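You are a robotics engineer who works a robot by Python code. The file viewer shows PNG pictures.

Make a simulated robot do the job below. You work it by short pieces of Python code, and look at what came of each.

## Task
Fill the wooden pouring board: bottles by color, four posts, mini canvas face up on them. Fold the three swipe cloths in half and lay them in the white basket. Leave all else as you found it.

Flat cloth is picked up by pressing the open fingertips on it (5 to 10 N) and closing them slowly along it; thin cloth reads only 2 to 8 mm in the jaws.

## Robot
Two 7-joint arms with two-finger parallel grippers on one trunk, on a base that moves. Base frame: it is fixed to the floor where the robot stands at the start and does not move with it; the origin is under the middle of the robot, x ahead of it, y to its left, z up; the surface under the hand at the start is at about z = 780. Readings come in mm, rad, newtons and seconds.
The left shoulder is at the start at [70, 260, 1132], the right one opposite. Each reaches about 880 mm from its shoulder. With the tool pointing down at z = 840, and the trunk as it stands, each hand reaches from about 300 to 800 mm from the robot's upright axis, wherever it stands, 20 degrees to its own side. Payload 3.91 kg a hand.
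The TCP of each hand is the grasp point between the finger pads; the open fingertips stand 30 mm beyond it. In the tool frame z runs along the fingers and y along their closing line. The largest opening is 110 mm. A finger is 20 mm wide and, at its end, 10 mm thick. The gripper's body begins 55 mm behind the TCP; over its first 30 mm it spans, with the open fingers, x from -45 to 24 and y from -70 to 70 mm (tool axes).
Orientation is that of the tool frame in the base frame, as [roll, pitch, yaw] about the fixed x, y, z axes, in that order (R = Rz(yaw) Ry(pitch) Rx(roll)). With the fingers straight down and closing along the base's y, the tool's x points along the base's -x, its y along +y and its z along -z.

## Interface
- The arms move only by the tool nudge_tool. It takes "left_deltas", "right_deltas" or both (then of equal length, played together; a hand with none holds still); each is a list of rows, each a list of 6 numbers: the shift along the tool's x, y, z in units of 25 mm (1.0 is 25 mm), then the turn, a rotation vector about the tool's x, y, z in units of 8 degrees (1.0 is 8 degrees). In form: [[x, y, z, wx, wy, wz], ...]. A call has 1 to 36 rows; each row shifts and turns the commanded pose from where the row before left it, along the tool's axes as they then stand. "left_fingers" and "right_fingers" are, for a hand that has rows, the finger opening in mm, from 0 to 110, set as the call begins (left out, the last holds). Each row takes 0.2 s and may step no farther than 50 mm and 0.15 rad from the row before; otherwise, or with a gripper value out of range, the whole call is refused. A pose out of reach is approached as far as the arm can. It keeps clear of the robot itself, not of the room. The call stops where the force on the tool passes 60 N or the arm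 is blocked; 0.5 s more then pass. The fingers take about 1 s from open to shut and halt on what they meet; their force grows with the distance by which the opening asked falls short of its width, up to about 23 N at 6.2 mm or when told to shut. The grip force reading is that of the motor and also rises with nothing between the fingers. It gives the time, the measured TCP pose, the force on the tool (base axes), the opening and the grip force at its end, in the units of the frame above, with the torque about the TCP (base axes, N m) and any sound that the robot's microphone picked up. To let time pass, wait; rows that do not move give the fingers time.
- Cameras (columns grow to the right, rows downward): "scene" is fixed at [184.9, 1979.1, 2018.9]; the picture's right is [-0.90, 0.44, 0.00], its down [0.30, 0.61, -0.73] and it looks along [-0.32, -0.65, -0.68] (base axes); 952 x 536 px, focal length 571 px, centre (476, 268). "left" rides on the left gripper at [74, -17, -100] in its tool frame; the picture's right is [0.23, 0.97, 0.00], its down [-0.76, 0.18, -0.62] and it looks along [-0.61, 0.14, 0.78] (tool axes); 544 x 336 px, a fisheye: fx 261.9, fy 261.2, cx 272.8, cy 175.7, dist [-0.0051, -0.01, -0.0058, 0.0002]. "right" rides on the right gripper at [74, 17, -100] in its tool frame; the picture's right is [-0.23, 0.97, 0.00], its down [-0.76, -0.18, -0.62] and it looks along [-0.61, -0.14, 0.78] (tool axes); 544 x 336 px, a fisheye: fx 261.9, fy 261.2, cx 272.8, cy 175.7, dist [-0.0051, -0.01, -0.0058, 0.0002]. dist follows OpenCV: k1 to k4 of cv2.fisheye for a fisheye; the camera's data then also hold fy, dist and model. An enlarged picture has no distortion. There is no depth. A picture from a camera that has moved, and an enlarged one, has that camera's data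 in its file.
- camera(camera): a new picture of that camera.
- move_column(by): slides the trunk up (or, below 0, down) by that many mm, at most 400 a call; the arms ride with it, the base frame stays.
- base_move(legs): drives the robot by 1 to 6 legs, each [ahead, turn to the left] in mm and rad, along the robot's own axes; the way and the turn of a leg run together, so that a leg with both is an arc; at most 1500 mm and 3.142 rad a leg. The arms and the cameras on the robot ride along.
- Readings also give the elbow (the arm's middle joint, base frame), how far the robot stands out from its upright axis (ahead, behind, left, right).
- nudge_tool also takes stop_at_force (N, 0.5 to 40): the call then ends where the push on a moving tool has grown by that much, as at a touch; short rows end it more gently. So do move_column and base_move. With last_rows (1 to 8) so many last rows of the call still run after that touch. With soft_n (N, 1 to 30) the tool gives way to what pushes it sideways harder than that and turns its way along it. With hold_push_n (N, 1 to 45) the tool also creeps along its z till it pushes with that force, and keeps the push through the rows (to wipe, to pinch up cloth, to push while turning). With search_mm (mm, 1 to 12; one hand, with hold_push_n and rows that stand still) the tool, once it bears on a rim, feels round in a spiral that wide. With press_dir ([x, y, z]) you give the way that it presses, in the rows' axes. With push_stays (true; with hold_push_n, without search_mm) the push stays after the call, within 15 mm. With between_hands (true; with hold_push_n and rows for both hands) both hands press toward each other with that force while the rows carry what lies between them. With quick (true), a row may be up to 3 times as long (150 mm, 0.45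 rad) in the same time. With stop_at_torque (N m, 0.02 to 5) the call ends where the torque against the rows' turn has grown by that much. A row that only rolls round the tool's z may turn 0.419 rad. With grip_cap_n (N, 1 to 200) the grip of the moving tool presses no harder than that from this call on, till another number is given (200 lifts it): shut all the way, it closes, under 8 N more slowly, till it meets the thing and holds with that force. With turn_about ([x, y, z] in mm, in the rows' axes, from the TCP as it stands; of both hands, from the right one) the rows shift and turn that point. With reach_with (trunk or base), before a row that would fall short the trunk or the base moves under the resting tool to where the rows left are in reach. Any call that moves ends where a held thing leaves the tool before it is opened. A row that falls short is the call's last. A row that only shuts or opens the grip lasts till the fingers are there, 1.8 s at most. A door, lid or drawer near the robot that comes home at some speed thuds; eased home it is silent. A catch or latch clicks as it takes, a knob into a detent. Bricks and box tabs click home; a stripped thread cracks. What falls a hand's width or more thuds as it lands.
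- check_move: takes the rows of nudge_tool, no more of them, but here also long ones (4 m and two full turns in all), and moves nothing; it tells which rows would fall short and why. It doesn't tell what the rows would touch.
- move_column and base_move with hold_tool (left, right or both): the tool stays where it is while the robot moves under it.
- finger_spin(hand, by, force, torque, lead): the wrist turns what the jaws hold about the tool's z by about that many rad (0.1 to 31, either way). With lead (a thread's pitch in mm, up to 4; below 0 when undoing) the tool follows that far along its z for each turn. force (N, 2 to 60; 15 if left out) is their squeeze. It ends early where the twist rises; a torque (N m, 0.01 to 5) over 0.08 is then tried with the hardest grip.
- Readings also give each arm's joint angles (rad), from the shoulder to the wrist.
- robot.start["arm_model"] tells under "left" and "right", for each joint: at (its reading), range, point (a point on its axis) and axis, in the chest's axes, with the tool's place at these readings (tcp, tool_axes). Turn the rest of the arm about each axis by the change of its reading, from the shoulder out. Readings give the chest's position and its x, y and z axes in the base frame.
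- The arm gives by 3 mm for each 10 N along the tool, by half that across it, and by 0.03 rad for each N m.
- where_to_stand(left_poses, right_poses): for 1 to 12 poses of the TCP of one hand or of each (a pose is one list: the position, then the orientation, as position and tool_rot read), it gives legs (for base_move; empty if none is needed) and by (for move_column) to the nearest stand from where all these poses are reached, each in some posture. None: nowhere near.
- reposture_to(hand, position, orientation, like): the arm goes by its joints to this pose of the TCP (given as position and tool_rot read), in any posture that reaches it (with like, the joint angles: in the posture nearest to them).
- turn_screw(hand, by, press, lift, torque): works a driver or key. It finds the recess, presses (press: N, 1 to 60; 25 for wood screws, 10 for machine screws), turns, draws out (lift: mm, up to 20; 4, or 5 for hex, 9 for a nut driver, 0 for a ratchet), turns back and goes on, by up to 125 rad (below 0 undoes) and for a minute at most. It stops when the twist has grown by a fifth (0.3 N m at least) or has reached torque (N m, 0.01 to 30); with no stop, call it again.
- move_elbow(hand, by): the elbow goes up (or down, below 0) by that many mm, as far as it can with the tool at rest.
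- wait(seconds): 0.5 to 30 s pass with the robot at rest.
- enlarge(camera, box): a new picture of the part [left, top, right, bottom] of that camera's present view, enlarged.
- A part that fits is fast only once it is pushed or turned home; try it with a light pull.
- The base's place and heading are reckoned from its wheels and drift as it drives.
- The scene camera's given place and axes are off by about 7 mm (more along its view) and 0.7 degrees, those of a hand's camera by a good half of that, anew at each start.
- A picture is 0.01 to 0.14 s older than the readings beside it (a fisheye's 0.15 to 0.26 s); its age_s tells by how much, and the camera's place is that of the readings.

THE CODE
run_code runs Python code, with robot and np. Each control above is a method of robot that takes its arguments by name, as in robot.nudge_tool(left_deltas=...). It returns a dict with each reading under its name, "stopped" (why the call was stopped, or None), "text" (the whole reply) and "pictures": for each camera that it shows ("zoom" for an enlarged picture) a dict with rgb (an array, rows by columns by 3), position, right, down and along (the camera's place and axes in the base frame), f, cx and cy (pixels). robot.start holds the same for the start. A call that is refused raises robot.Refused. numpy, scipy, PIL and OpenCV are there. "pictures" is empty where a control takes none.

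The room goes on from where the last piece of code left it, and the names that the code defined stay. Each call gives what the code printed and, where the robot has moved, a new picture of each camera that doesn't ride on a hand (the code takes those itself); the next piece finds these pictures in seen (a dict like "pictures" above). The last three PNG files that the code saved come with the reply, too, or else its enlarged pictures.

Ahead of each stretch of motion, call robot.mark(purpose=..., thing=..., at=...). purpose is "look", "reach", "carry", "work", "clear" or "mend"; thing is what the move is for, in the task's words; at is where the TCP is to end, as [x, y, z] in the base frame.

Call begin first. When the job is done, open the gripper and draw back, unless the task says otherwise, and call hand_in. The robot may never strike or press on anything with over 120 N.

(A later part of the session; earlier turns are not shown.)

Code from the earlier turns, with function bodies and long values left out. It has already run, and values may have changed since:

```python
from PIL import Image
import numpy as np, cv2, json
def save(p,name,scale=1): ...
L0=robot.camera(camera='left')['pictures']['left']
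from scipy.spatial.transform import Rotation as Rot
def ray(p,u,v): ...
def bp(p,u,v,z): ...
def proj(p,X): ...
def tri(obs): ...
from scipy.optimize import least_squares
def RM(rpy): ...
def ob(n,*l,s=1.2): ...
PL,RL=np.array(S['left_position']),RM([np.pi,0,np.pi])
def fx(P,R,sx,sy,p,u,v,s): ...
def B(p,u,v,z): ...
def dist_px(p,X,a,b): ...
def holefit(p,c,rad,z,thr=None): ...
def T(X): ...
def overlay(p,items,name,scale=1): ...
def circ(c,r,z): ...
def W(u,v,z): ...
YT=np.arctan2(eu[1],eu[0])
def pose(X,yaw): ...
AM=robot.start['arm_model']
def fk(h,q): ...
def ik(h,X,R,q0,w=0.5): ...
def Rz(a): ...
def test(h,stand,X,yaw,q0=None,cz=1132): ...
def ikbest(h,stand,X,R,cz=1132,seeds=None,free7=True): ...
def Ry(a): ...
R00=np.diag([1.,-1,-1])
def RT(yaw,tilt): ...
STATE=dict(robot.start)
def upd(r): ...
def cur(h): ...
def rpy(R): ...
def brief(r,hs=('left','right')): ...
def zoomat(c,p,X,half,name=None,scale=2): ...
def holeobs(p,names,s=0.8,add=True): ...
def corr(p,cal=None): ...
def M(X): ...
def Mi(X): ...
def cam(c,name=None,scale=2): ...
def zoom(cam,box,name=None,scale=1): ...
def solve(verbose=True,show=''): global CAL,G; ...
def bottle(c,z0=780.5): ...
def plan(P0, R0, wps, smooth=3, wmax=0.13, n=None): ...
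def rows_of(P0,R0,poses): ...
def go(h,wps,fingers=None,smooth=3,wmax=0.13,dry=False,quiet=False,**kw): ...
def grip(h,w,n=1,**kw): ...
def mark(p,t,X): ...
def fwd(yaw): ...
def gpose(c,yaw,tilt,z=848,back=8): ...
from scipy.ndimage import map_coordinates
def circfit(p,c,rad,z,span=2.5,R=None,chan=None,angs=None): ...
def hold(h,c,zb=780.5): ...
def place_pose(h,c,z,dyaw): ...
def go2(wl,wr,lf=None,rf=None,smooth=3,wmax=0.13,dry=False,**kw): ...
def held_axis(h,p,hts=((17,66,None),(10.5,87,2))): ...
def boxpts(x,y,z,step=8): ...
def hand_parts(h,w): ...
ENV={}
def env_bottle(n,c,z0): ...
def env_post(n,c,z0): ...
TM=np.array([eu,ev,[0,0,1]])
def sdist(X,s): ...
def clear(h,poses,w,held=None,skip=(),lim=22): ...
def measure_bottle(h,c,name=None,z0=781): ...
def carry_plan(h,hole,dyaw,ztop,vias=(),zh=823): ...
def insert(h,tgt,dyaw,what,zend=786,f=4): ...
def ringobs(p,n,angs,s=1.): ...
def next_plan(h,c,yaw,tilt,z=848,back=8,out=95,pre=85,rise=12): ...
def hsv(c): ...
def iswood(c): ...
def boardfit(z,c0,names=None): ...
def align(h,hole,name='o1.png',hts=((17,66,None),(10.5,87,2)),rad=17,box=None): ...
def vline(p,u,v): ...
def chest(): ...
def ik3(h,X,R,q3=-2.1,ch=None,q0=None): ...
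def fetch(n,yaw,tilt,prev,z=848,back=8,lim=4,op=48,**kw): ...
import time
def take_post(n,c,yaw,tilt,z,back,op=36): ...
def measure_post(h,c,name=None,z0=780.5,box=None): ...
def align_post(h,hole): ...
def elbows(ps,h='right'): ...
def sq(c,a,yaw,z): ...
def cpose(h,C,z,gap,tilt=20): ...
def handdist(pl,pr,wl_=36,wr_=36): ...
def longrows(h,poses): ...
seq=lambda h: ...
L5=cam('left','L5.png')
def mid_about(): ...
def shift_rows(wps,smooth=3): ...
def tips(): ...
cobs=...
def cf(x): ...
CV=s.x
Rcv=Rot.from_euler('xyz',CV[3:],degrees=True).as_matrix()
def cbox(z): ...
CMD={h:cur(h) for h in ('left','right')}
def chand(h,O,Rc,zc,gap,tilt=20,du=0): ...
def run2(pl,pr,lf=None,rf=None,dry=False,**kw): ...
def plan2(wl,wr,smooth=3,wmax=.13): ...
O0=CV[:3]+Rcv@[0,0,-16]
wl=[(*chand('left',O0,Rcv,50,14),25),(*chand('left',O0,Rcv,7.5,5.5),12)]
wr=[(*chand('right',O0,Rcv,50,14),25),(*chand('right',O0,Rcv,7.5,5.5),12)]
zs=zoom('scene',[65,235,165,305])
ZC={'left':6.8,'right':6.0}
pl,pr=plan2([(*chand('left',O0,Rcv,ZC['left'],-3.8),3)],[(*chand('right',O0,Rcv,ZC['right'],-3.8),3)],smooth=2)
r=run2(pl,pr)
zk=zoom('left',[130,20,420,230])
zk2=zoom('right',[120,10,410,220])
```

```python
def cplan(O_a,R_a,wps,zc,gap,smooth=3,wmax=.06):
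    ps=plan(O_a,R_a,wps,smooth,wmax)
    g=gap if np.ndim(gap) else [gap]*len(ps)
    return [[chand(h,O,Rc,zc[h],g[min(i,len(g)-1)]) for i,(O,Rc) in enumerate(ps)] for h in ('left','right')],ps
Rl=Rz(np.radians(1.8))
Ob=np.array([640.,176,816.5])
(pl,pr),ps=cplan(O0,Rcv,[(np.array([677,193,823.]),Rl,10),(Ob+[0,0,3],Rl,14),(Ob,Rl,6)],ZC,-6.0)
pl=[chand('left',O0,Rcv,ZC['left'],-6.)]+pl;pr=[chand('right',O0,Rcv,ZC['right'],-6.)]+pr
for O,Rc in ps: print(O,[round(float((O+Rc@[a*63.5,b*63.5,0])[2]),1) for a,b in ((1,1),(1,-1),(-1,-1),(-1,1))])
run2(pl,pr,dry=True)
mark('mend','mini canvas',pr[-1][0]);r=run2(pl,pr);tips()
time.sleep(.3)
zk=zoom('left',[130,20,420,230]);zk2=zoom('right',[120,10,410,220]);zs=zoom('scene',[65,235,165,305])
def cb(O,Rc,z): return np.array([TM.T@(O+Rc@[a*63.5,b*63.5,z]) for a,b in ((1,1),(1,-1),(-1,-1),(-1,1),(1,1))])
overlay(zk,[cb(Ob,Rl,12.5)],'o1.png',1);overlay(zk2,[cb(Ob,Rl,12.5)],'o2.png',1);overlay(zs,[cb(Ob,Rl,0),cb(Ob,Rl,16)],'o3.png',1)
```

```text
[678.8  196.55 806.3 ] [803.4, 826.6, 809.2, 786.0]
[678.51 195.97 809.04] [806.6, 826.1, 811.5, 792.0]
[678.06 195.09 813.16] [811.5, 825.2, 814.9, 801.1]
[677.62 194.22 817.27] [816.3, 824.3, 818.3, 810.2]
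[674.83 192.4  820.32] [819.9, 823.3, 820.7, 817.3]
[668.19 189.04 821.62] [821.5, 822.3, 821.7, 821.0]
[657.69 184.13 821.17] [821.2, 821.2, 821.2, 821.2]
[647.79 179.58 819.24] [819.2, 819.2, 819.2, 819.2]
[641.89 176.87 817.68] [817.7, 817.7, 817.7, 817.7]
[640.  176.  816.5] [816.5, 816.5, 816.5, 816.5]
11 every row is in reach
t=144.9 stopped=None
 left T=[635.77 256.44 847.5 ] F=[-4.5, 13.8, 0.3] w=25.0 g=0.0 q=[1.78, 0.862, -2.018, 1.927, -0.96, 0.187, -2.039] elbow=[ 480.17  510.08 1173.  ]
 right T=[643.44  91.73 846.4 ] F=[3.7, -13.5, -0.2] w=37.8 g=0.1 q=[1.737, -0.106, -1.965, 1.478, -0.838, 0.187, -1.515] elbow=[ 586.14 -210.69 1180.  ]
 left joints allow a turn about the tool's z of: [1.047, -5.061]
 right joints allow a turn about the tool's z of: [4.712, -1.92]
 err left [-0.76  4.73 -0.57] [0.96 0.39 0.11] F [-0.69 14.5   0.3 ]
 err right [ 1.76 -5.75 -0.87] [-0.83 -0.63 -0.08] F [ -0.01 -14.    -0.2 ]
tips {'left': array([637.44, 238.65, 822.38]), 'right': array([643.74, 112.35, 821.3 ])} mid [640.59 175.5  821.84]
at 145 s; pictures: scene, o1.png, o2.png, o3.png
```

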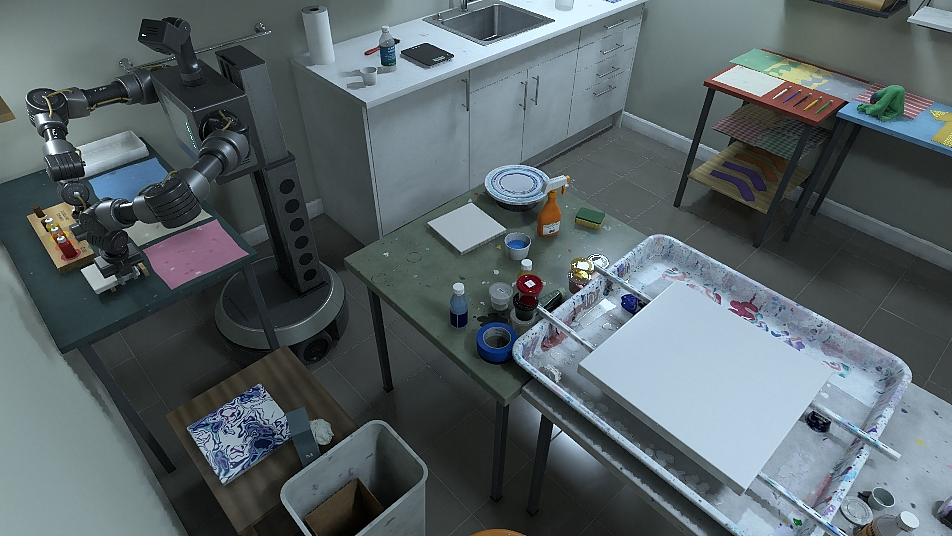

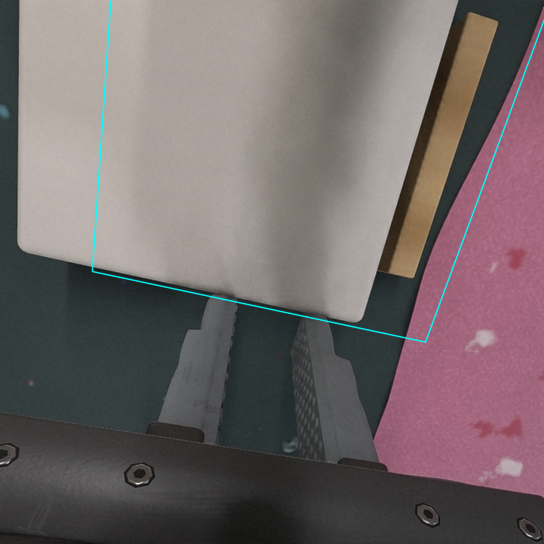

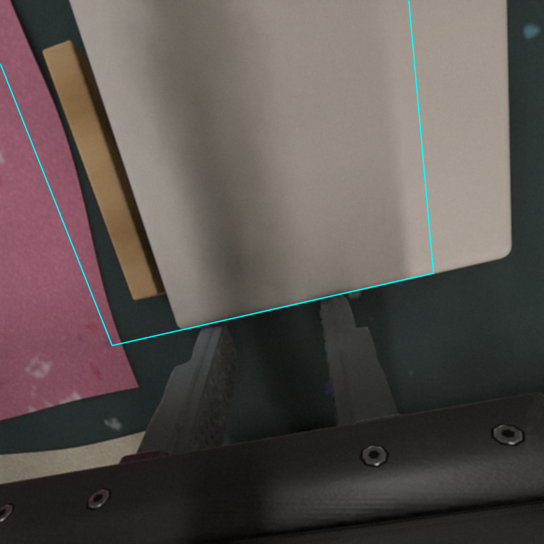

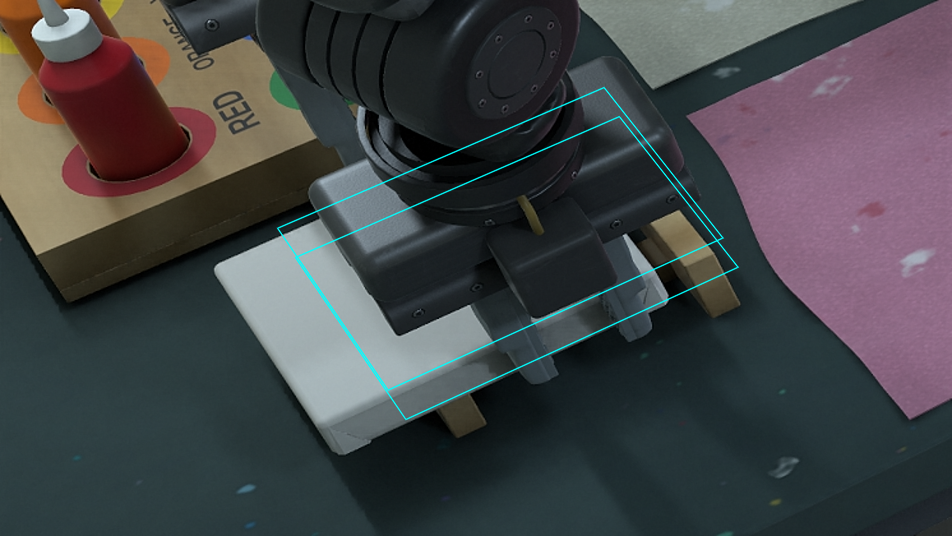

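```python
zk=zoom('left',[60,0,440,230],'zk.png',2);zk2=zoom('right',[110,0,490,220],'zk2.png',2);zs=zoom('scene',[75,250,155,300],'zs.png')
```

```text
at 145 s; pictures: zk.png, zk2.png, zs.png
```

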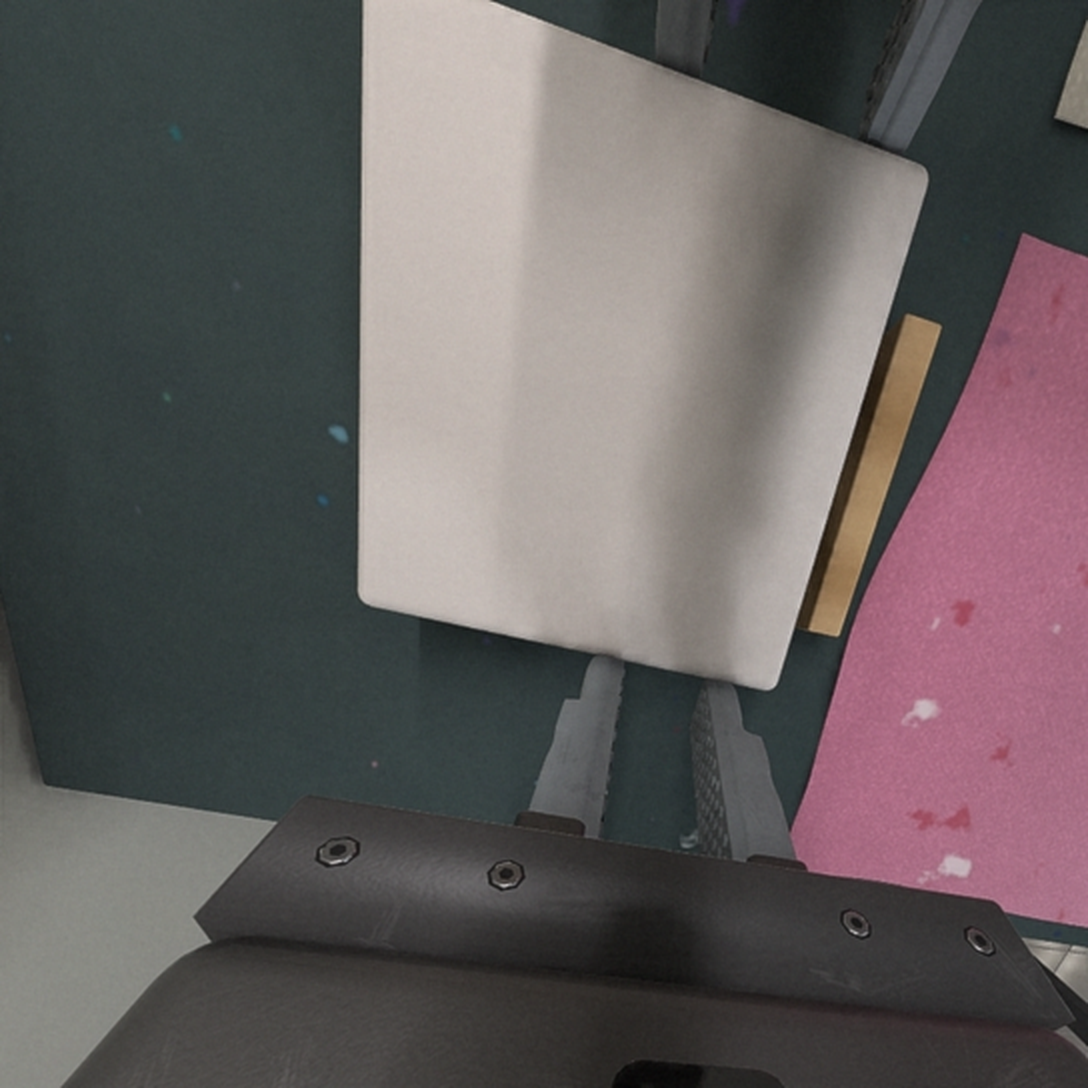

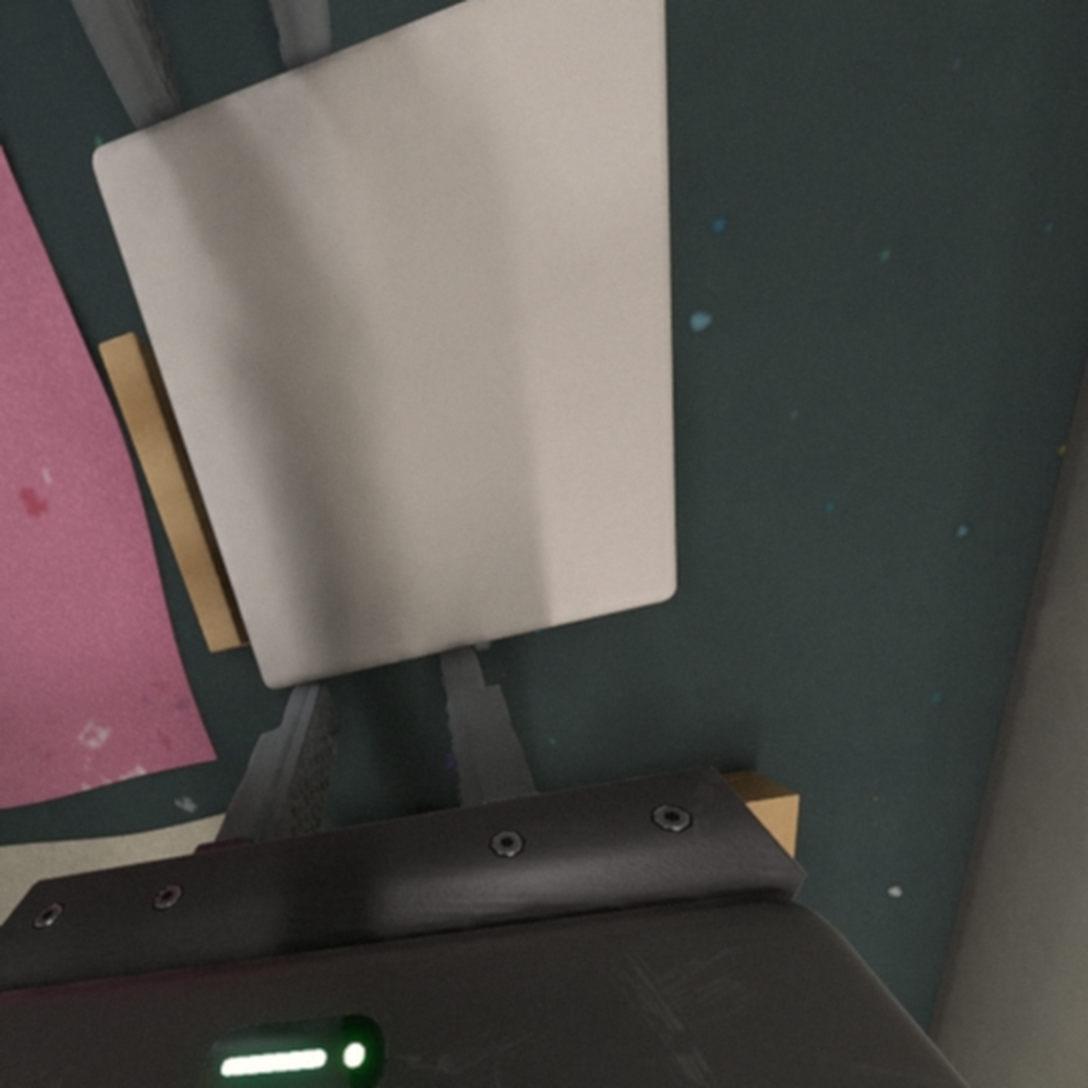

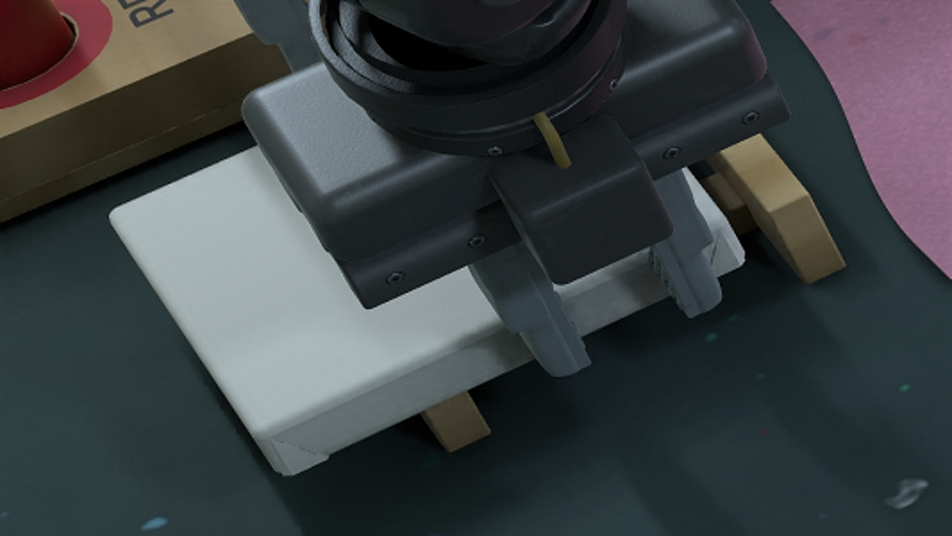

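```python
def cfit(obs,x0):
    global cobs
    cobs=obs;s=least_squares(cf,x0);print(s.x,np.round(s.fun,1));Rc=Rot.from_euler('xyz',s.x[3:],degrees=True).as_matrix();return s.x[:3]+Rc@[0,0,-15.5],Rc
O1,R1c=cfit([((1,1),zk,358/2,603/2),((-1,1),zk,776/2,692/2),((-1,-1),zk,932/2,168/2),((-1,1),zk2,90/2,150/2),((-1,-1),zk2,268/2,691/2),((1,-1),zk2,677/2,598/2),((1,-1),zs,107,212)],[667,176,830,0,0,2])
print(O1,[round(float((O1+R1c@[a*63.5,b*63.5,0])[2]),1) for a,b in ((1,1),(1,-1),(-1,-1),(-1,1))])
a=zoom('left',[60,0,440,230]);time.sleep(1.5);b_=zoom('left',[60,0,440,230])
d=np.abs(a['rgb'].astype(int)-b_['rgb'].astype(int)).clip(0,60)*4
Image.fromarray(np.hstack([b_['rgb'],d.astype(np.uint8),(np.abs(zk['rgb'].astype(int)-b_['rgb'].astype(int)).clip(0,60)*4).astype(np.uint8)])).save('d.png')
```

```text
[667.22 176.32 828.88   0.14   0.23   1.88] [-1.7  0.2 -0.8  0.3  0.3 -0.4 -1.   1.6 -1.4 -0.3 -0.9 -0.4 -0.6  1.1]
[667.15 176.35 813.38] [813.3, 813.0, 813.5, 813.8]
at 145 s; pictures: d.png
```

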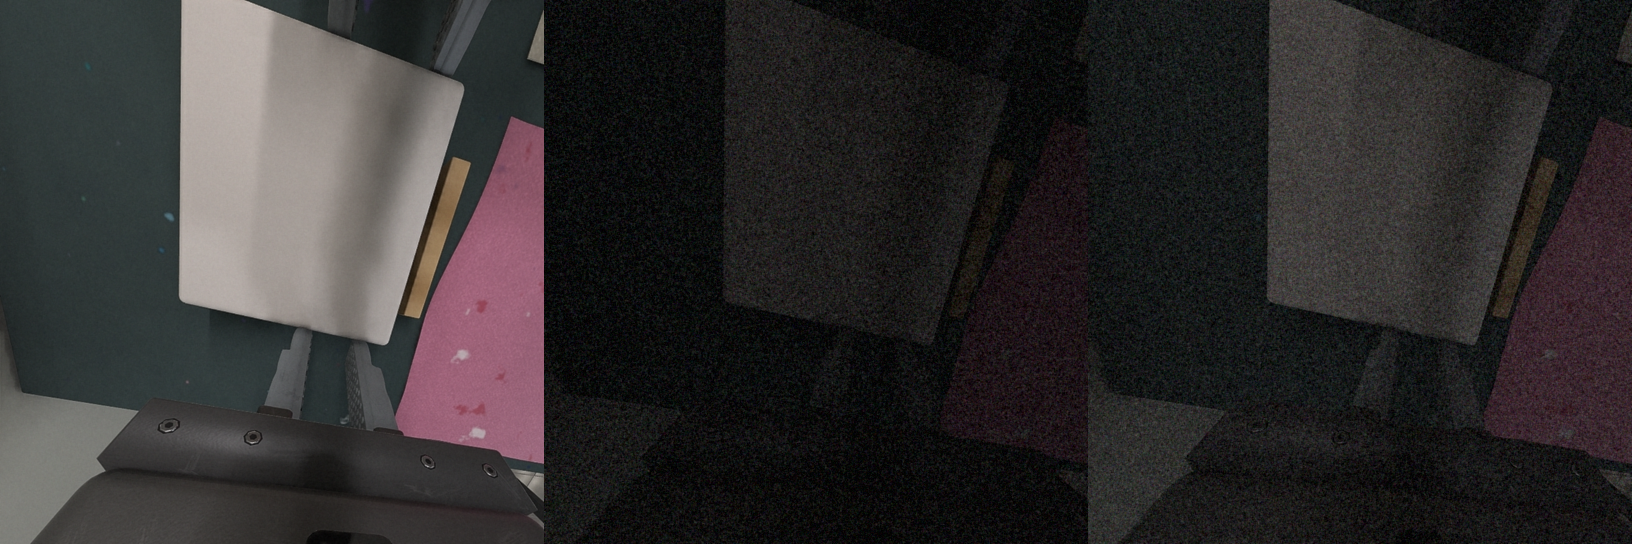

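```python
def shift2(wps,smooth=2,**kw):
    ps=plan(np.zeros(3),np.eye(3),[(TM.T@np.array(d,float),np.eye(3),s) for d,s in wps],smooth)
    return run2([(CMD['left'][0]+p[0],CMD['left'][1]) for p in ps],[(CMD['right'][0]+p[0],CMD['right'][1]) for p in ps],**kw)
def canvas_look(O,Rc,name='o1.png'):
    # fit the canvas outline in both hand cameras
    pics=[zoom('left',[60,0,440,230]),zoom('right',[110,0,490,220])];E=[]
    for p in pics:
        q=corr(p);im=cv2.GaussianBlur(np.asarray(p['rgb']).astype(np.float32),(0,0),.8).min(2)
        for ax,sg in ((0,1),(0,-1),(1,1),(1,-1)):
            for t in np.linspace(-54,54,19):
                rs=np.linspace(45,82,150);L=np.zeros((150,3));L[:,ax]=sg*rs;L[:,1-ax]=t;L[:,2]=13.5
                X=(O+L@Rc.T)@TM;uv=proj(q,X)
                if uv.min()<1 or uv.max()>542: continue
                v=map_coordinates(im,[uv[:,1],uv[:,0]],order=1);g=np.gradient(v);i=np.argmin(g)
                if v[max(i-12,0)]>95 and g[i]<-3: E.append((q,uv[i],ax,sg))
    def f(x):
        Rm=Rot.from_euler('xyz',x[3:],degrees=True).as_matrix();r=[]
        for q,uv,ax,sg in E:
            o,d=ray(q,*uv);o=Rm.T@(TM@o-x[:3]);d=Rm.T@(TM@d);X=o+d*(13.5-o[2])/d[2];r.append(X[ax]*sg-63.2)
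        return r
    s=least_squares(f,np.r_[O,Rot.from_matrix(Rc).as_euler('xyz',degrees=True)],loss='cauchy',f_scale=.7)
    Rn=Rot.from_euler('xyz',s.x[3:],degrees=True).as_matrix();print('canvas',s.x,'n',len(E),'res',np.median(abs(s.fun)).round(2))
    for h in ('left','right'):
        P,R=cur(h);print('  tip in canvas',h,Rn.T@(T(Mi(P+R@[10,0,30]))-s.x[:3]))
    for p,n in zip(pics,('a.png','b.png')): overlay(p,[cb(s.x[:3],Rn,13.5)],n,1)
    Image.fromarray(np.hstack([np.asarray(Image.open(n)) for n in('a.png','b.png')])).save(name)
    import os;os.remove('a.png');os.remove('b.png')
    return s.x[:3],Rn
O1,R1c=canvas_look(O1,R1c)
mark('mend','mini canvas',CMD['right'][0]+TM.T@[-8,0,6])
r=shift2([([-2,0,5],3),([-8,0,6],3)],stop_at_force=5);time.sleep(.3)
O2,R2c=canvas_look(O1+[-4,0,6],R1c)
```

```text
canvas [667.08 175.99 812.24   0.23   0.97   1.86] n 111 res 0.3
  tip in canvas left [-27.76  63.63   9.42]
  tip in canvas right [-25.54 -62.81   8.88]
t=146.4 stopped=None
 left T=[628.01 256.5  853.9 ] F=[-4.8, 12.5, -0.1] w=25.0 g=0.1 q=[1.794, 0.876, -2.011, 1.962, -0.972, 0.183, -2.019] elbow=[ 474.91  513.6  1176.  ]
 right T=[634.95  91.78 852.7 ] F=[3.7, -13.3, -0.8] w=37.8 g=0.1 q=[1.747, -0.099, -1.95, 1.517, -0.848, 0.175, -1.489] elbow=[ 586.57 -212.88 1184.  ]
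 left joints allow a turn about the tool's z of: [1.047, -5.061]
 right joints allow a turn about the tool's z of: [4.712, -1.92]
 err left [-0.52  4.79 -0.17] [0.96 0.39 0.11] F [-1.32 13.32 -0.1 ]
 err right [ 1.27 -5.7  -0.57] [-0.95 -0.61 -0.06] F [  0.05 -13.8   -0.8 ]
canvas [669.74 176.18 815.88  -0.34   9.     1.79] n 107 res 0.28
  tip in canvas left [-39.65  63.73   7.15]
  tip in canvas right [-37.87 -62.73   5.45]
at 146 s; pictures: scene, o1.png
```

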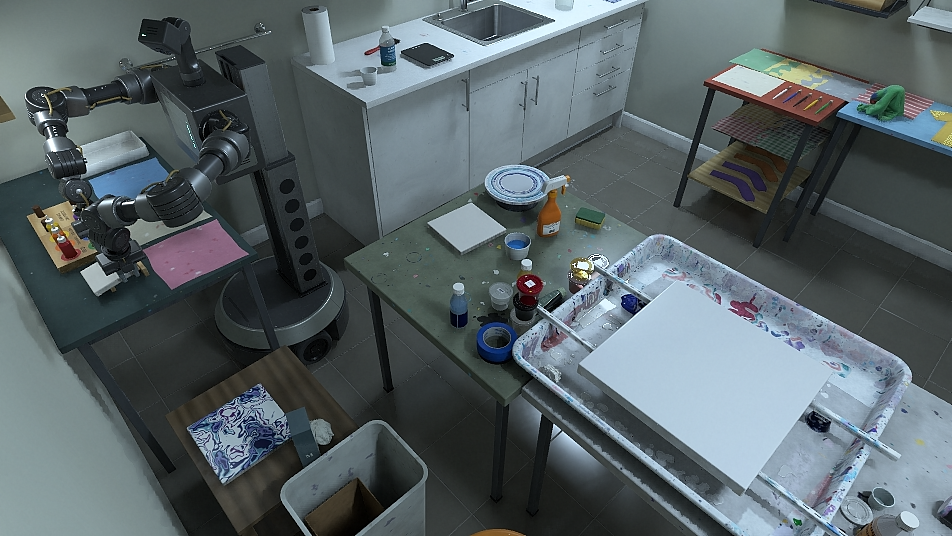

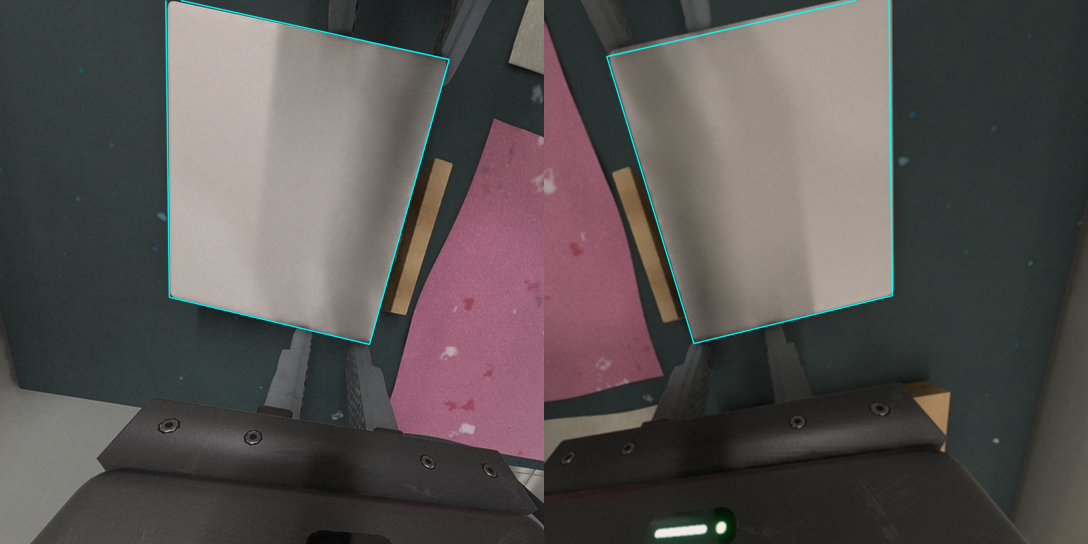

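```python
def RP(yaw,a,roll=0):
    # pinch: fingers along yaw, a deg down, closing line upright (tool y up), camera to the left of the fingers
    return RT(yaw,90-a)@Rz(-np.pi/2+np.radians(roll))
print(T(RP(-90,0)[:,0]),T(RP(-90,0)[:,1]),T(RP(-90,0)[:,2]))
def stand_chest(u,v,hd,z=1131): return W(u,v,z),Rz(YT+np.radians(hd))
def ikfree(h,X,R,ch,q0):
    c,A=ch;Xc=A.T@(X-c);Rc=A.T@R;rg=np.array(AM[h]['range']);mid=rg.mean(1);half=(rg[:,1]-rg[:,0])/2
    def f(q):
        p,Rq,_=fk(h,q);return np.r_[p-Xc,300*Rot.from_matrix(Rq@Rc.T).as_rotvec(),((q-mid)/half)**3*2]
    s=least_squares(f,np.clip(q0,rg[:,0]+.01,rg[:,1]-.01),bounds=(rg[:,0],rg[:,1]));P=fk(h,s.x)[2]@A.T+c
    return s.x,round(float(np.linalg.norm(s.fun[:6])),1),T(P[3]).round(),T(P[4]).round()
q0=np.array(STATE['left_joint angles'])
for yaw in (-90,-105,-120):
  for a,z in ((28,825),(5,870),(0,930)):
    print('pick',yaw,a,*ikfree('left',W(667,235,z),RP(yaw,a),chest(),q0+[0,0,0,0,0,0,1.5]))
for st_ in ((146,-22,0),(146,-22,-25),(0,-20,0),(0,-10,-15),(0,-20,-25),(60,-20,-20)):
  for yaw in (0,-15,-30):
    print('place',st_,yaw,*ikfree('left',W(626,-238,858),RP(yaw,0),stand_chest(*st_),[1.3,.1,-1.7,1.4,-.5,-.8,0]))
```

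```text
[ 1. -0.  0.] [-0. -0.  1.] [ 0. -1. -0.]
pick -90 28 [ 1.12  0.97 -1.4   1.55 -0.75  0.68 -0.89] 0.0 [ 431.  537. 1031.] [637. 438. 976.]
pick -90 5 [ 0.9   0.97 -1.15  1.48 -0.6   0.99 -0.85] 0.0 [409. 537. 992.] [624. 462. 939.]
pick -90 0 [ 0.87  1.   -1.02  1.57 -0.56  1.01 -0.7 ] 0.0 [398. 546. 997.] [617. 466. 972.]
pick -105 28 [ 1.35  0.83 -1.71  1.35 -0.86  0.96 -1.14] 0.0 [ 484.  501. 1064.] [688. 416. 986.]
pick -105 5 [ 1.22  0.84 -1.6   1.25 -0.69  1.32 -1.04] 0.0 [ 473.  503. 1036.] [683. 440. 953.]
pick -105 0 [ 1.21  0.9  -1.45  1.35 -0.66  1.34 -0.88] 0.0 [ 458.  519. 1042.] [674. 448. 988.]
pick -120 28 [ 1.52  0.62 -2.1   1.14 -0.89  1.26 -1.4 ] 0.0 [ 537.  440. 1099.] [733. 375. 990.]
pick -120 5 [ 1.38  0.71 -2.05  1.11  0.01  1.63 -0.61] 0.0 [ 511.  467. 1058.] [702. 423. 930.]
pick -120 0 [ 1.37  0.79 -1.89  1.2   0.12  1.65 -0.37] 0.0 [ 496.  488. 1064.] [696. 430. 958.]
place (146, -22, 0) 0 [ 1.19 -0.4  -1.94  1.43 -0.55 -1.94  0.85] 36.0 [524.  64. 994.] [ 471. -155.  928.]
place (146, -22, 0) -15 [ 1.33 -0.4  -2.08  1.54 -0.54 -1.78  0.98] 22.3 [ 540.   65. 1035.] [ 471. -135.  936.]
place (146, -22, 0) -30 [ 0.42 -0.22 -1.4   1.51  0.9  -0.44 -1.51] 0.0 [368. 124. 802.] [ 402. -106.  825.]
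place (146, -22, -25) 0 [ 1.27 -0.06 -2.09  1.55 -0.   -2.01  0.57] 65.6 [ 618.  -12. 1004.] [ 521. -191.  888.]
place (146, -22, -25) -15 [ 1.39 -0.05 -2.25  1.78 -0.   -2.01  0.69] 26.7 [ 634.   -9. 1044.] [ 511. -150.  904.]
place (146, -22, -25) -30 [ 1.3   0.05 -2.05  1.89 -0.78 -2.01  1.2 ] 0.0 [ 644.   24. 1017.] [ 503. -138.  924.]
place (0, -20, 0) 0 [ 1.24 -0.4  -2.16  1.    0.41 -1.44  0.13] 32.5 [ 384.   68. 1004.] [ 429. -127.  884.]
place (0, -20, 0) -15 [ 0.89 -0.39 -1.75  0.82  0.95 -0.75 -0.75] 0.0 [328.  68. 913.] [ 398. -137.  822.]
place (0, -20, 0) -30 [ 0.82 -0.22 -1.51  1.07  0.69 -0.47 -0.86] 0.0 [336. 126. 886.] [413. -89. 831.]
place (0, -10, -15) 0 [ 1.29 -0.23 -2.01  1.11 -0.37 -1.68  0.83] 0.0 [ 438.   24. 1019.] [ 445. -186.  915.]
place (0, -10, -15) -15 [ 1.44 -0.18 -2.25  1.31 -0.31 -1.53  0.97] 0.0 [ 461.   40. 1064.] [ 451. -146.  922.]
place (0, -10, -15) -30 [ 0.69  0.01 -1.28  1.35  0.82 -0.52 -1.15] 0.0 [368. 133. 845.] [411. -96. 823.]
place (0, -20, -25) 0 [ 1.25  0.04 -1.86  1.36 -0.55 -1.88  0.93] 0.0 [ 491.   21. 1004.] [ 460. -194.  917.]
place (0, -20, -25) -15 [ 1.39  0.07 -2.06  1.5  -0.74 -1.72  1.26] 0.0 [ 508.   27. 1049.] [ 460. -169.  931.]
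place (0, -20, -25) -30 [ 1.36  0.07 -2.57  1.46  1.47 -1.32 -0.46] 2.6 [ 508.   42. 1025.] [480. -76. 825.]
place (60, -20, -20) 0 [ 1.22 -0.09 -1.88  1.4  -0.48 -1.98  0.85] 0.0 [520.  22. 993.] [ 467. -191.  912.]
place (60, -20, -20) -15 [ 1.33 -0.04 -2.    1.55 -0.7  -1.83  1.14] 0.0 [ 540.   36. 1027.] [ 470. -164.  926.]
place (60, -20, -20) -30 [ 1.52 -0.12 -2.31  1.65 -0.84 -1.67  1.57] 0.0 [ 541.   11. 1092.] [ 468. -147.  935.]
at 146 s; pictures: none, as the robot has not moved
```

```python
mark('mend','mini canvas',CMD['right'][0]+TM.T@[24,-15,-10])
r=shift2([([14,-6,-2],7),([24,-15,-10],6)]);time.sleep(.3)
O2,R2c=canvas_look(np.array([669,161,810.]),Rot.from_euler('xyz',[0,-2,1.8],degrees=True).as_matrix())
zs=zoom('scene',[65,235,165,305],'zs.png')
```

```text
t=147.9 stopped=None
 left T=[651.76 241.78 843.4 ] F=[-4.4, 13.8, 0.5] w=25.0 g=0.0 q=[1.777, 0.799, -2.035, 1.869, -0.934, 0.204, -2.028] elbow=[ 494.95  492.54 1173.  ]
 right T=[658.61  77.09 842.8 ] F=[3.9, -13.7, -0.5] w=37.8 g=0.1 q=[1.731, -0.077, -1.981, 1.456, -0.829, 0.209, -1.56] elbow=[ 588.05 -222.62 1177.  ]
 left joints allow a turn about the tool's z of: [1.047, -5.061]
 right joints allow a turn about the tool's z of: [4.887, -1.745]
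 err left [-0.77  5.07 -0.67] [0.82 0.46 0.07] F [-0.59 14.47  0.5 ]
 err right [ 0.92 -5.39 -0.47] [-0.84 -0.58 -0.06] F [  0.13 -14.24  -0.5 ]
canvas [686.66 161.76 810.2    1.34   0.42   1.79] n 107 res 0.26
  tip in canvas left [-31.43  63.32   6.4 ]
  tip in canvas right [-29.87 -62.99   8.75]
at 148 s; pictures: scene, o1.png, zs.png
```

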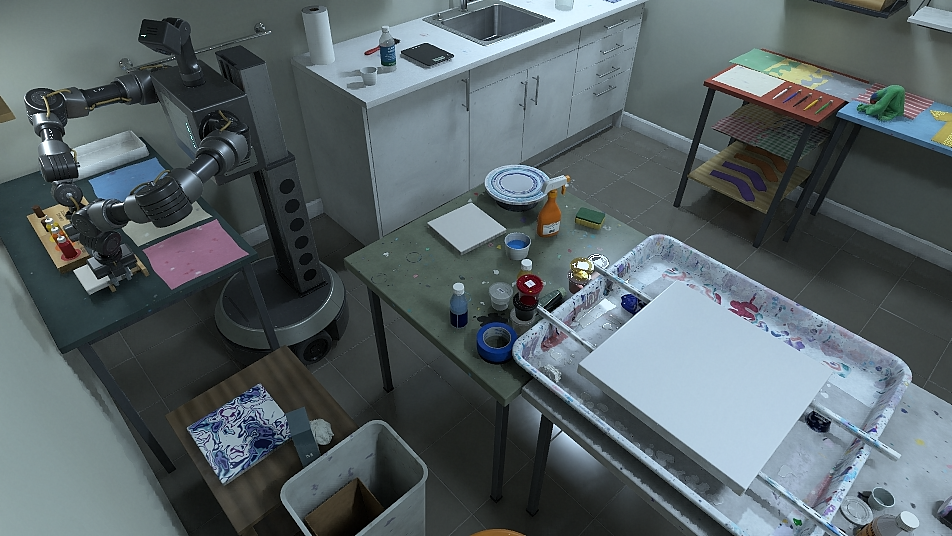

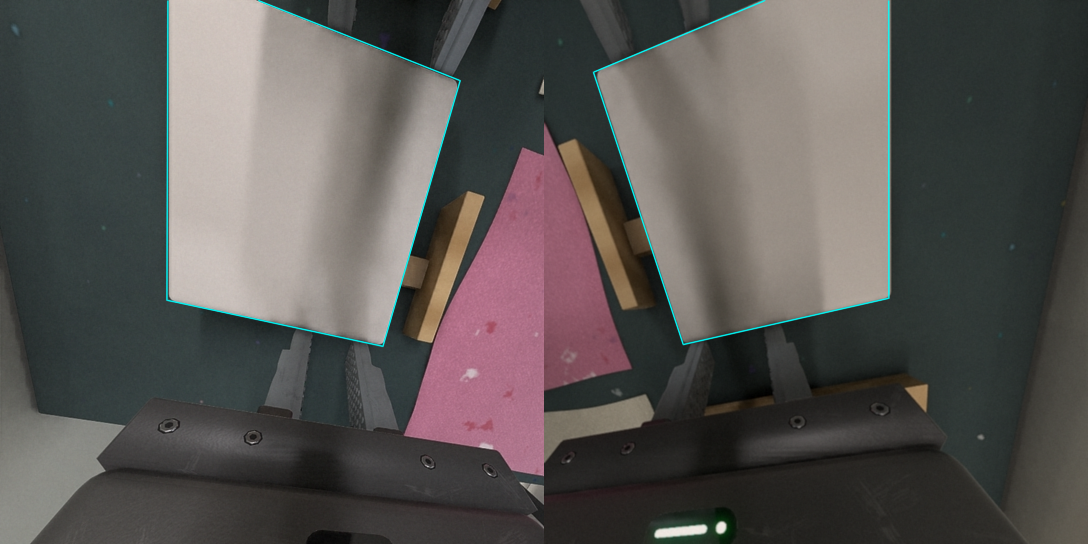

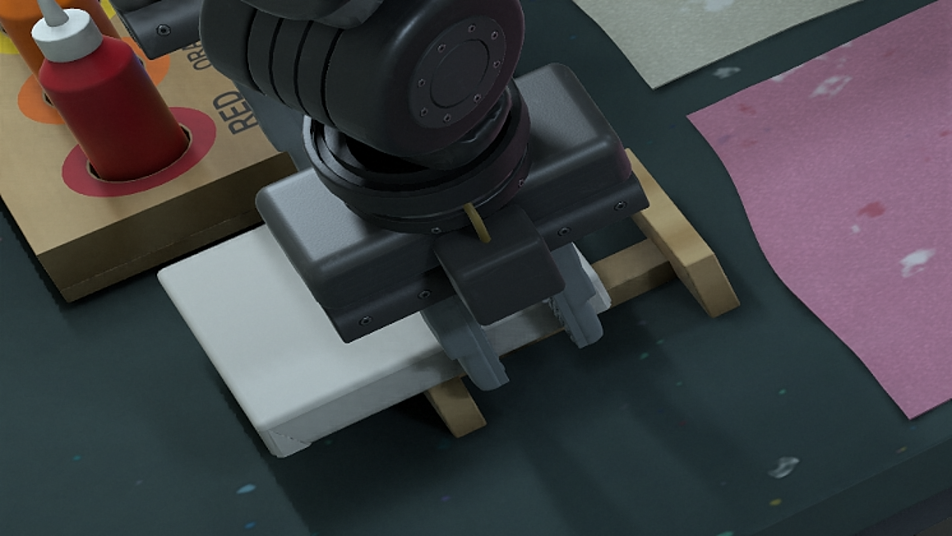

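```python
d=TM.T@[-8,0,-7];nv=TM.T@Rl@[0,1,0]
wl=[(CMD['left'][0]+d,CMD['left'][1],4),(CMD['left'][0]+d+8*nv,CMD['left'][1],3),(CMD['left'][0]+d+18*nv,CMD['left'][1],6)]
wr=[(CMD['right'][0]+d,CMD['right'][1],4),(CMD['right'][0]+d-8*nv,CMD['right'][1],3),(CMD['right'][0]+d-18*nv,CMD['right'][1],6)]
pl,pr=plan2(wl,wr,smooth=2);mark('mend','mini canvas',pr[-1][0]);run2(pl,pr);time.sleep(.8)
O2,R2c=canvas_look(np.array([683,161,806.]),Rot.from_euler('xyz',[6,-9,1.8],degrees=True).as_matrix())
O2,R2c=canvas_look(O2,R2c)
print([(O2+R2c@[a*63.5,b*63.5,0]).round(1) for a,b in ((1,1),(0,1),(-1,1),(-1,-1),(1,-1))])
zs=zoom('scene',[65,235,165,305]);overlay(zs,[cb(O2,R2c,0),cb(O2,R2c,15.5)],'o2.png',1)
```

```text
t=149.9 stopped=None
 left T=[643.15 254.62 837.  ] F=[-0.2, 0.3, 0.2] w=25.0 g=0.1 q=[1.765, 0.848, -2.039, 1.887, -0.92, 0.197, -2.066] elbow=[ 484.2   505.87 1167.  ]
 right T=[649.88  64.56 836.4 ] F=[0.0, -0.1, -0.2] w=37.8 g=0.1 q=[1.719, -0.028, -1.979, 1.529, -0.81, 0.164, -1.555] elbow=[ 591.52 -240.17 1172.  ]
 left joints allow a turn about the tool's z of: [1.047, -5.061]
 right joints allow a turn about the tool's z of: [4.887, -1.745]
 err left [-0.81 -0.08 -0.07] [-0.13  0.05 -0.06] F [-0.11  0.34  0.2 ]
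 err right [-0.37  0.07  0.13] [ 0.09 -0.29  0.05] F [-0.03 -0.1  -0.2 ]
canvas [685.01 162.25 805.28   7.54  -2.15   1.79] n 96 res 0.22
  tip in canvas left [-37.62  75.73  -1.54]
  tip in canvas right [-37.1  -73.87  17.59]
canvas [685.04 162.24 805.28   7.52  -2.05   1.7 ] n 100 res 0.28
  tip in canvas left [-37.77  75.68  -1.58]
  tip in canvas right [-37.03 -73.92  17.51]
[array([746.3, 227. , 815.9]), array([682.9, 225.2, 813.6]), array([619.4, 223.3, 811.3]), array([623.8,  97.4, 794.7]), array([750.6, 101.2, 799.2])]
at 150 s; pictures: scene, o1.png, o2.png
```

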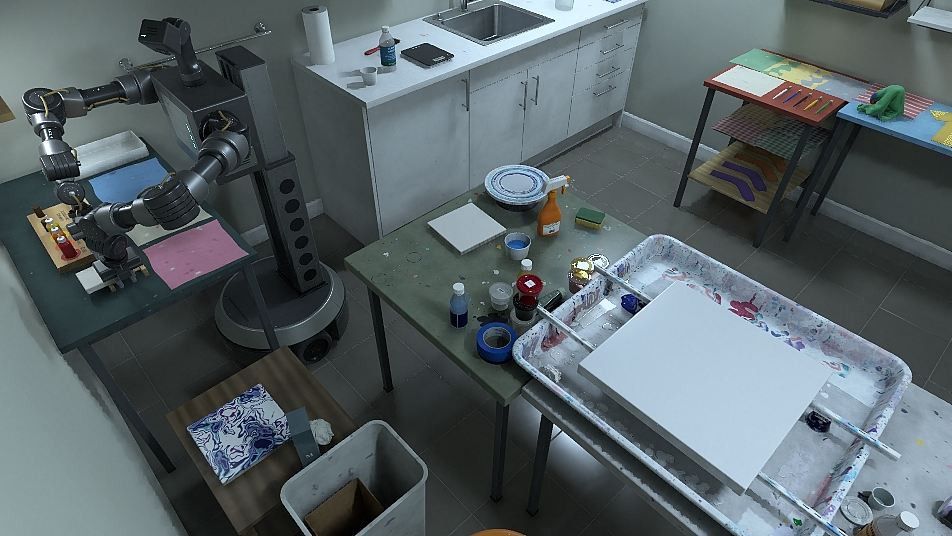

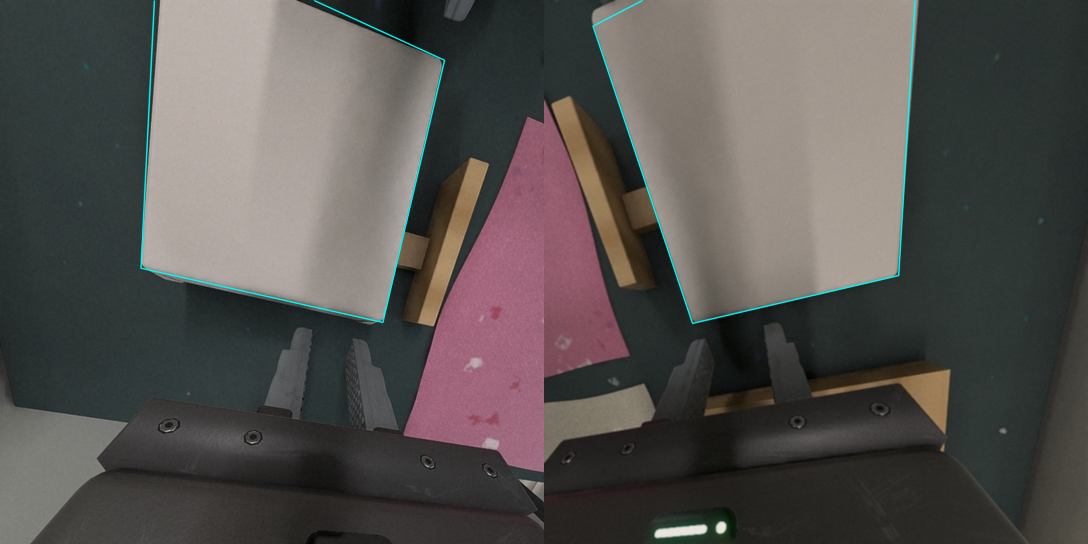

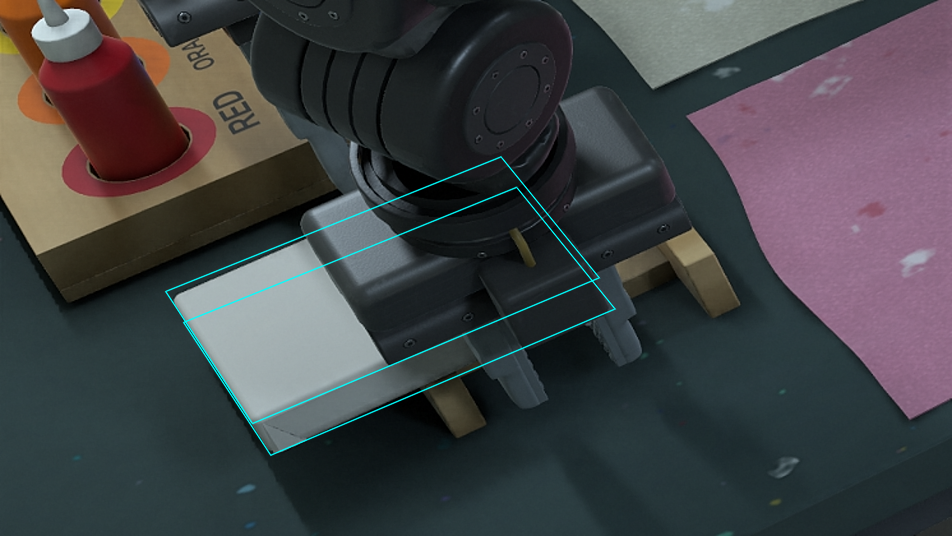

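```python
print('left edge pts',[T(B(zs,u,v,z)) for (u,v),z in (((277,452),815),((405,392),813))])
Rfix=Rot.from_euler('xyz',[8.5,-2,1.7],degrees=True).as_matrix()
E=O2+R2c@[-20,63.5,0]+[0,0,-.5];print('E',E)
def pinch_pose(E,a=23,eng=26,yaw=-88.3,roll=2):
    R=RP(yaw,a,roll);return M(TM.T@E)+11.5*R[:,1]-(30-eng)*R[:,2],R
Xq,Rq=pinch_pose(E);print(T(Xq),T(Rq[:,0]),T(Rq[:,1]),T(Rq[:,2]))
ENV['canvas']=[('b',620,750,98,226,795,829)]
PL_,RL_=CMD['left'];PR_,RR_=CMD['right']
wl=[(PL_+TM.T@[4,22,32],RL_,20),(Xq-62*Rq[:,2]+[0,0,16],Rq,30),(Xq-45*Rq[:,2],Rq,12)]
Xpark=W(700,-235,992);Rpark=RT(5,10)
wr=[(PR_+TM.T@[0,-5,125],RR_,30),(Xpark,Rpark,42)]
pl,pr=plan2(wl,wr);run2(pl,pr,dry=True);clear('left',pl,36);clear('right',pr,38);handdist(pl,pr)
ENV.pop('canvas');clear('left',[pl[-1],(Xq,Rq)],36)
```

```text
left edge pts [array([743.96, 226.01, 815.  ]), array([696.88, 220.84, 813.  ])]
E [662.89 224.56 812.38]
[661.49 222.4  824.52] [1.   0.02 0.03] [-0.02 -0.39  0.92] [ 0.03 -0.92 -0.39]
20 every row is in reach
 clear left {('finger', 'canvas'): (13.3, 0), ('body', 'table'): (16.7, 19)}
 clear right {('finger', 'canvas'): (11.9, 0), ('body', 'red'): (7.1, 0), ('body', 'green'): (2.5, 0)}
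 hands apart [68, 77, 91, 109, 132, 160, 193, 224, 240, 258, 277, 296, 317, 338, 361, 379, 398, 417, 429, 435]
 clear left {('body', 'table'): (-0.8, 1), ('finger', 'table'): (5.7, 1), ('finger', 'rack'): (10.0, 1)}
at 150 s; pictures: scene
```

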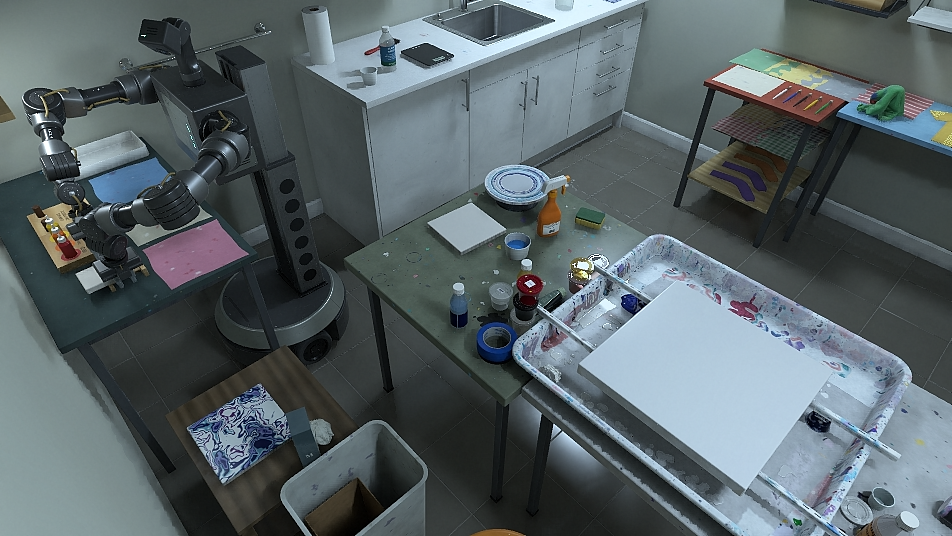

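```python
P,R=cur('left');P=Mi(P)
for nm,(u,v) in dict(railA=(389,364),railB=(692,226),railA2=(378,340),railB2=(688,203),housA=(349,290),housB=(673,170),boxLowA=(510,316),boxLowB=(618,268)).items():
    o,d=ray(corr(zs),u,v);o=R.T@(o-P);d=R.T@d
    print(nm,[(x,(o+d*(x-o[0])/d[0])[1:].round(1)) for x in ((-22,-24) if 'box' not in nm else (-45,))])
o,d=ray(corr(L5),142/2,492/2);Pl=np.array(L5['position']);print()
for p in (L0,):
    for u,v in ((197,392),(142,492),(870,487),(906,583),(158,517),(900,597)):
        o,d=ray(corr(p),u/2,v/2);o=RL.T@(o-PL);d=RL.T@d;print((u,v),(o+d*(22-o[0])/d[0]).round(1),(o+d*(24-o[0])/d[0]).round(1))
```

```text
railA [(-22, array([-53.6, -59.1])), (-24, array([-53.7, -62.1]))]
railB [(-22, array([ 56.7, -59.7])), (-24, array([ 56.4, -62.7]))]
railA2 [(-22, array([-52.8, -76.1])), (-24, array([-52.9, -79.1]))]
railB2 [(-22, array([ 58.6, -74.8])), (-24, array([ 58.3, -77.8]))]
housA [(-22, array([ -52.9, -112.1])), (-24, array([ -53., -115.]))]
housB [(-22, array([ 58.5, -98.5])), (-24, array([  58.2, -101.4]))]
boxLowA [(-45, array([-13.4, -89.6]))]
boxLowB [(-45, array([ 25.1, -89. ]))]

(197, 392) [ 22.  -55.1 -55.1] [ 24.  -53.6 -56.8]
(142, 492) [ 22.  -54.6 -73.6] [ 24.  -53.2 -74.6]
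(870, 487) [ 22.   56.8 -52.5] [ 24.   54.1 -54.3]
(906, 583) [ 22.   56.  -73.3] [ 24.   53.3 -74.3]
(158, 517) [ 22.  -50.7 -76.1] [ 24.  -49.4 -77. ]
(900, 597) [ 22.   53.2 -75.7] [ 24.   50.6 -76.6]
at 150 s; pictures: none, as the robot has not moved
```

```python
_hp=hand_parts
def hand_parts(h,w):
    d=_hp(h,w);d['body']=np.r_[boxpts((-24,24),(-56,56),(-75,-55),4),boxpts((-26,26),(-59,59),(-115,-75),5),boxpts((-46,-24),(-25,25),(-120,-75),5)];return d
def pinch_pose(E,a=18,eng=26,yaw=-88.3,roll=2):
    R=RP(yaw,a,roll);return M(TM.T@E)+10.5*R[:,1]-(30-eng)*R[:,2],R
Xq,Rq=pinch_pose(E)
ENV['canvas']=[('b',620,750,98,226,795,829)]
wl=[(PL_+TM.T@[4,22,32],RL_,20),(Xq-60*Rq[:,2]+[0,0,16],Rq,30),(Xq-42*Rq[:,2],Rq,12)]
wr=[(PR_+TM.T@[0,4,125],RR_,30),(Xpark,Rpark,42)]
pl,pr=plan2(wl,wr);run2(pl,pr,dry=True);clear('left',pl,34);clear('right',[CMD['right']]+pr,38)
ENV.pop('canvas');clear('left',[pl[-1],(Xq,Rq)],34)
mark('mend','mini canvas',pl[-1][0]);run2(pl,pr,lf=34);time.sleep(.4)
zk=zoom('left',[150,30,400,250]);overlay(zk,[cb(O2,R2c,0),cb(O2,R2c,15.5),np.array([M(TM.T@E),M(TM.T@E)+[0,0,-31]])],'o1.png',2)
zs=zoom('scene',[25,195,185,305],'zs.png')
```

```text
20 every row is in reach
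 clear left {('finger', 'canvas'): (13.3, 0), ('body', 'table'): (18.5, 19), ('finger', 'table'): (20.3, 19)}
 clear right {('finger', 'canvas'): (11.0, 1), ('body', 'green'): (-0.3, 0)}
 clear left {('finger', 'table'): (7.3, 1), ('body', 'table'): (5.6, 1), ('finger', 'rack'): (10.0, 1)}
t=154.4 stopped=None
 left T=[660.25 264.03 836.8 ] F=[-0.4, 0.3, 0.5] w=34.0 g=0.1 q=[1.1, 1.047, -1.478, 1.518, -0.529, 0.883, -0.873] elbow=[ 408.85  552.48 1035.  ]
 right T=[ 699.21 -235.09  992.  ] F=[-0.3, 0.0, 0.1] w=37.8 g=0.0 q=[2.1, 0.496, -1.99, 1.824, -1.241, 0.243, -0.349] elbow=[ 521.56 -434.58 1293.  ]
 left joints allow a turn about the tool's z of: [2.618, -4.189]
 right joints allow a turn about the tool's z of: [3.316, -2.793]
 err left [-0.04  0.33  0.23] [-0.06  0.17 -0.1 ] F [-0.31  0.4   0.5 ]
 err right [-0.79 -0.09  0.  ] [ 0.01 -0.09 -0.13] F [-0.29  0.08  0.1 ]
at 154 s; pictures: scene, o1.png, zs.png
```

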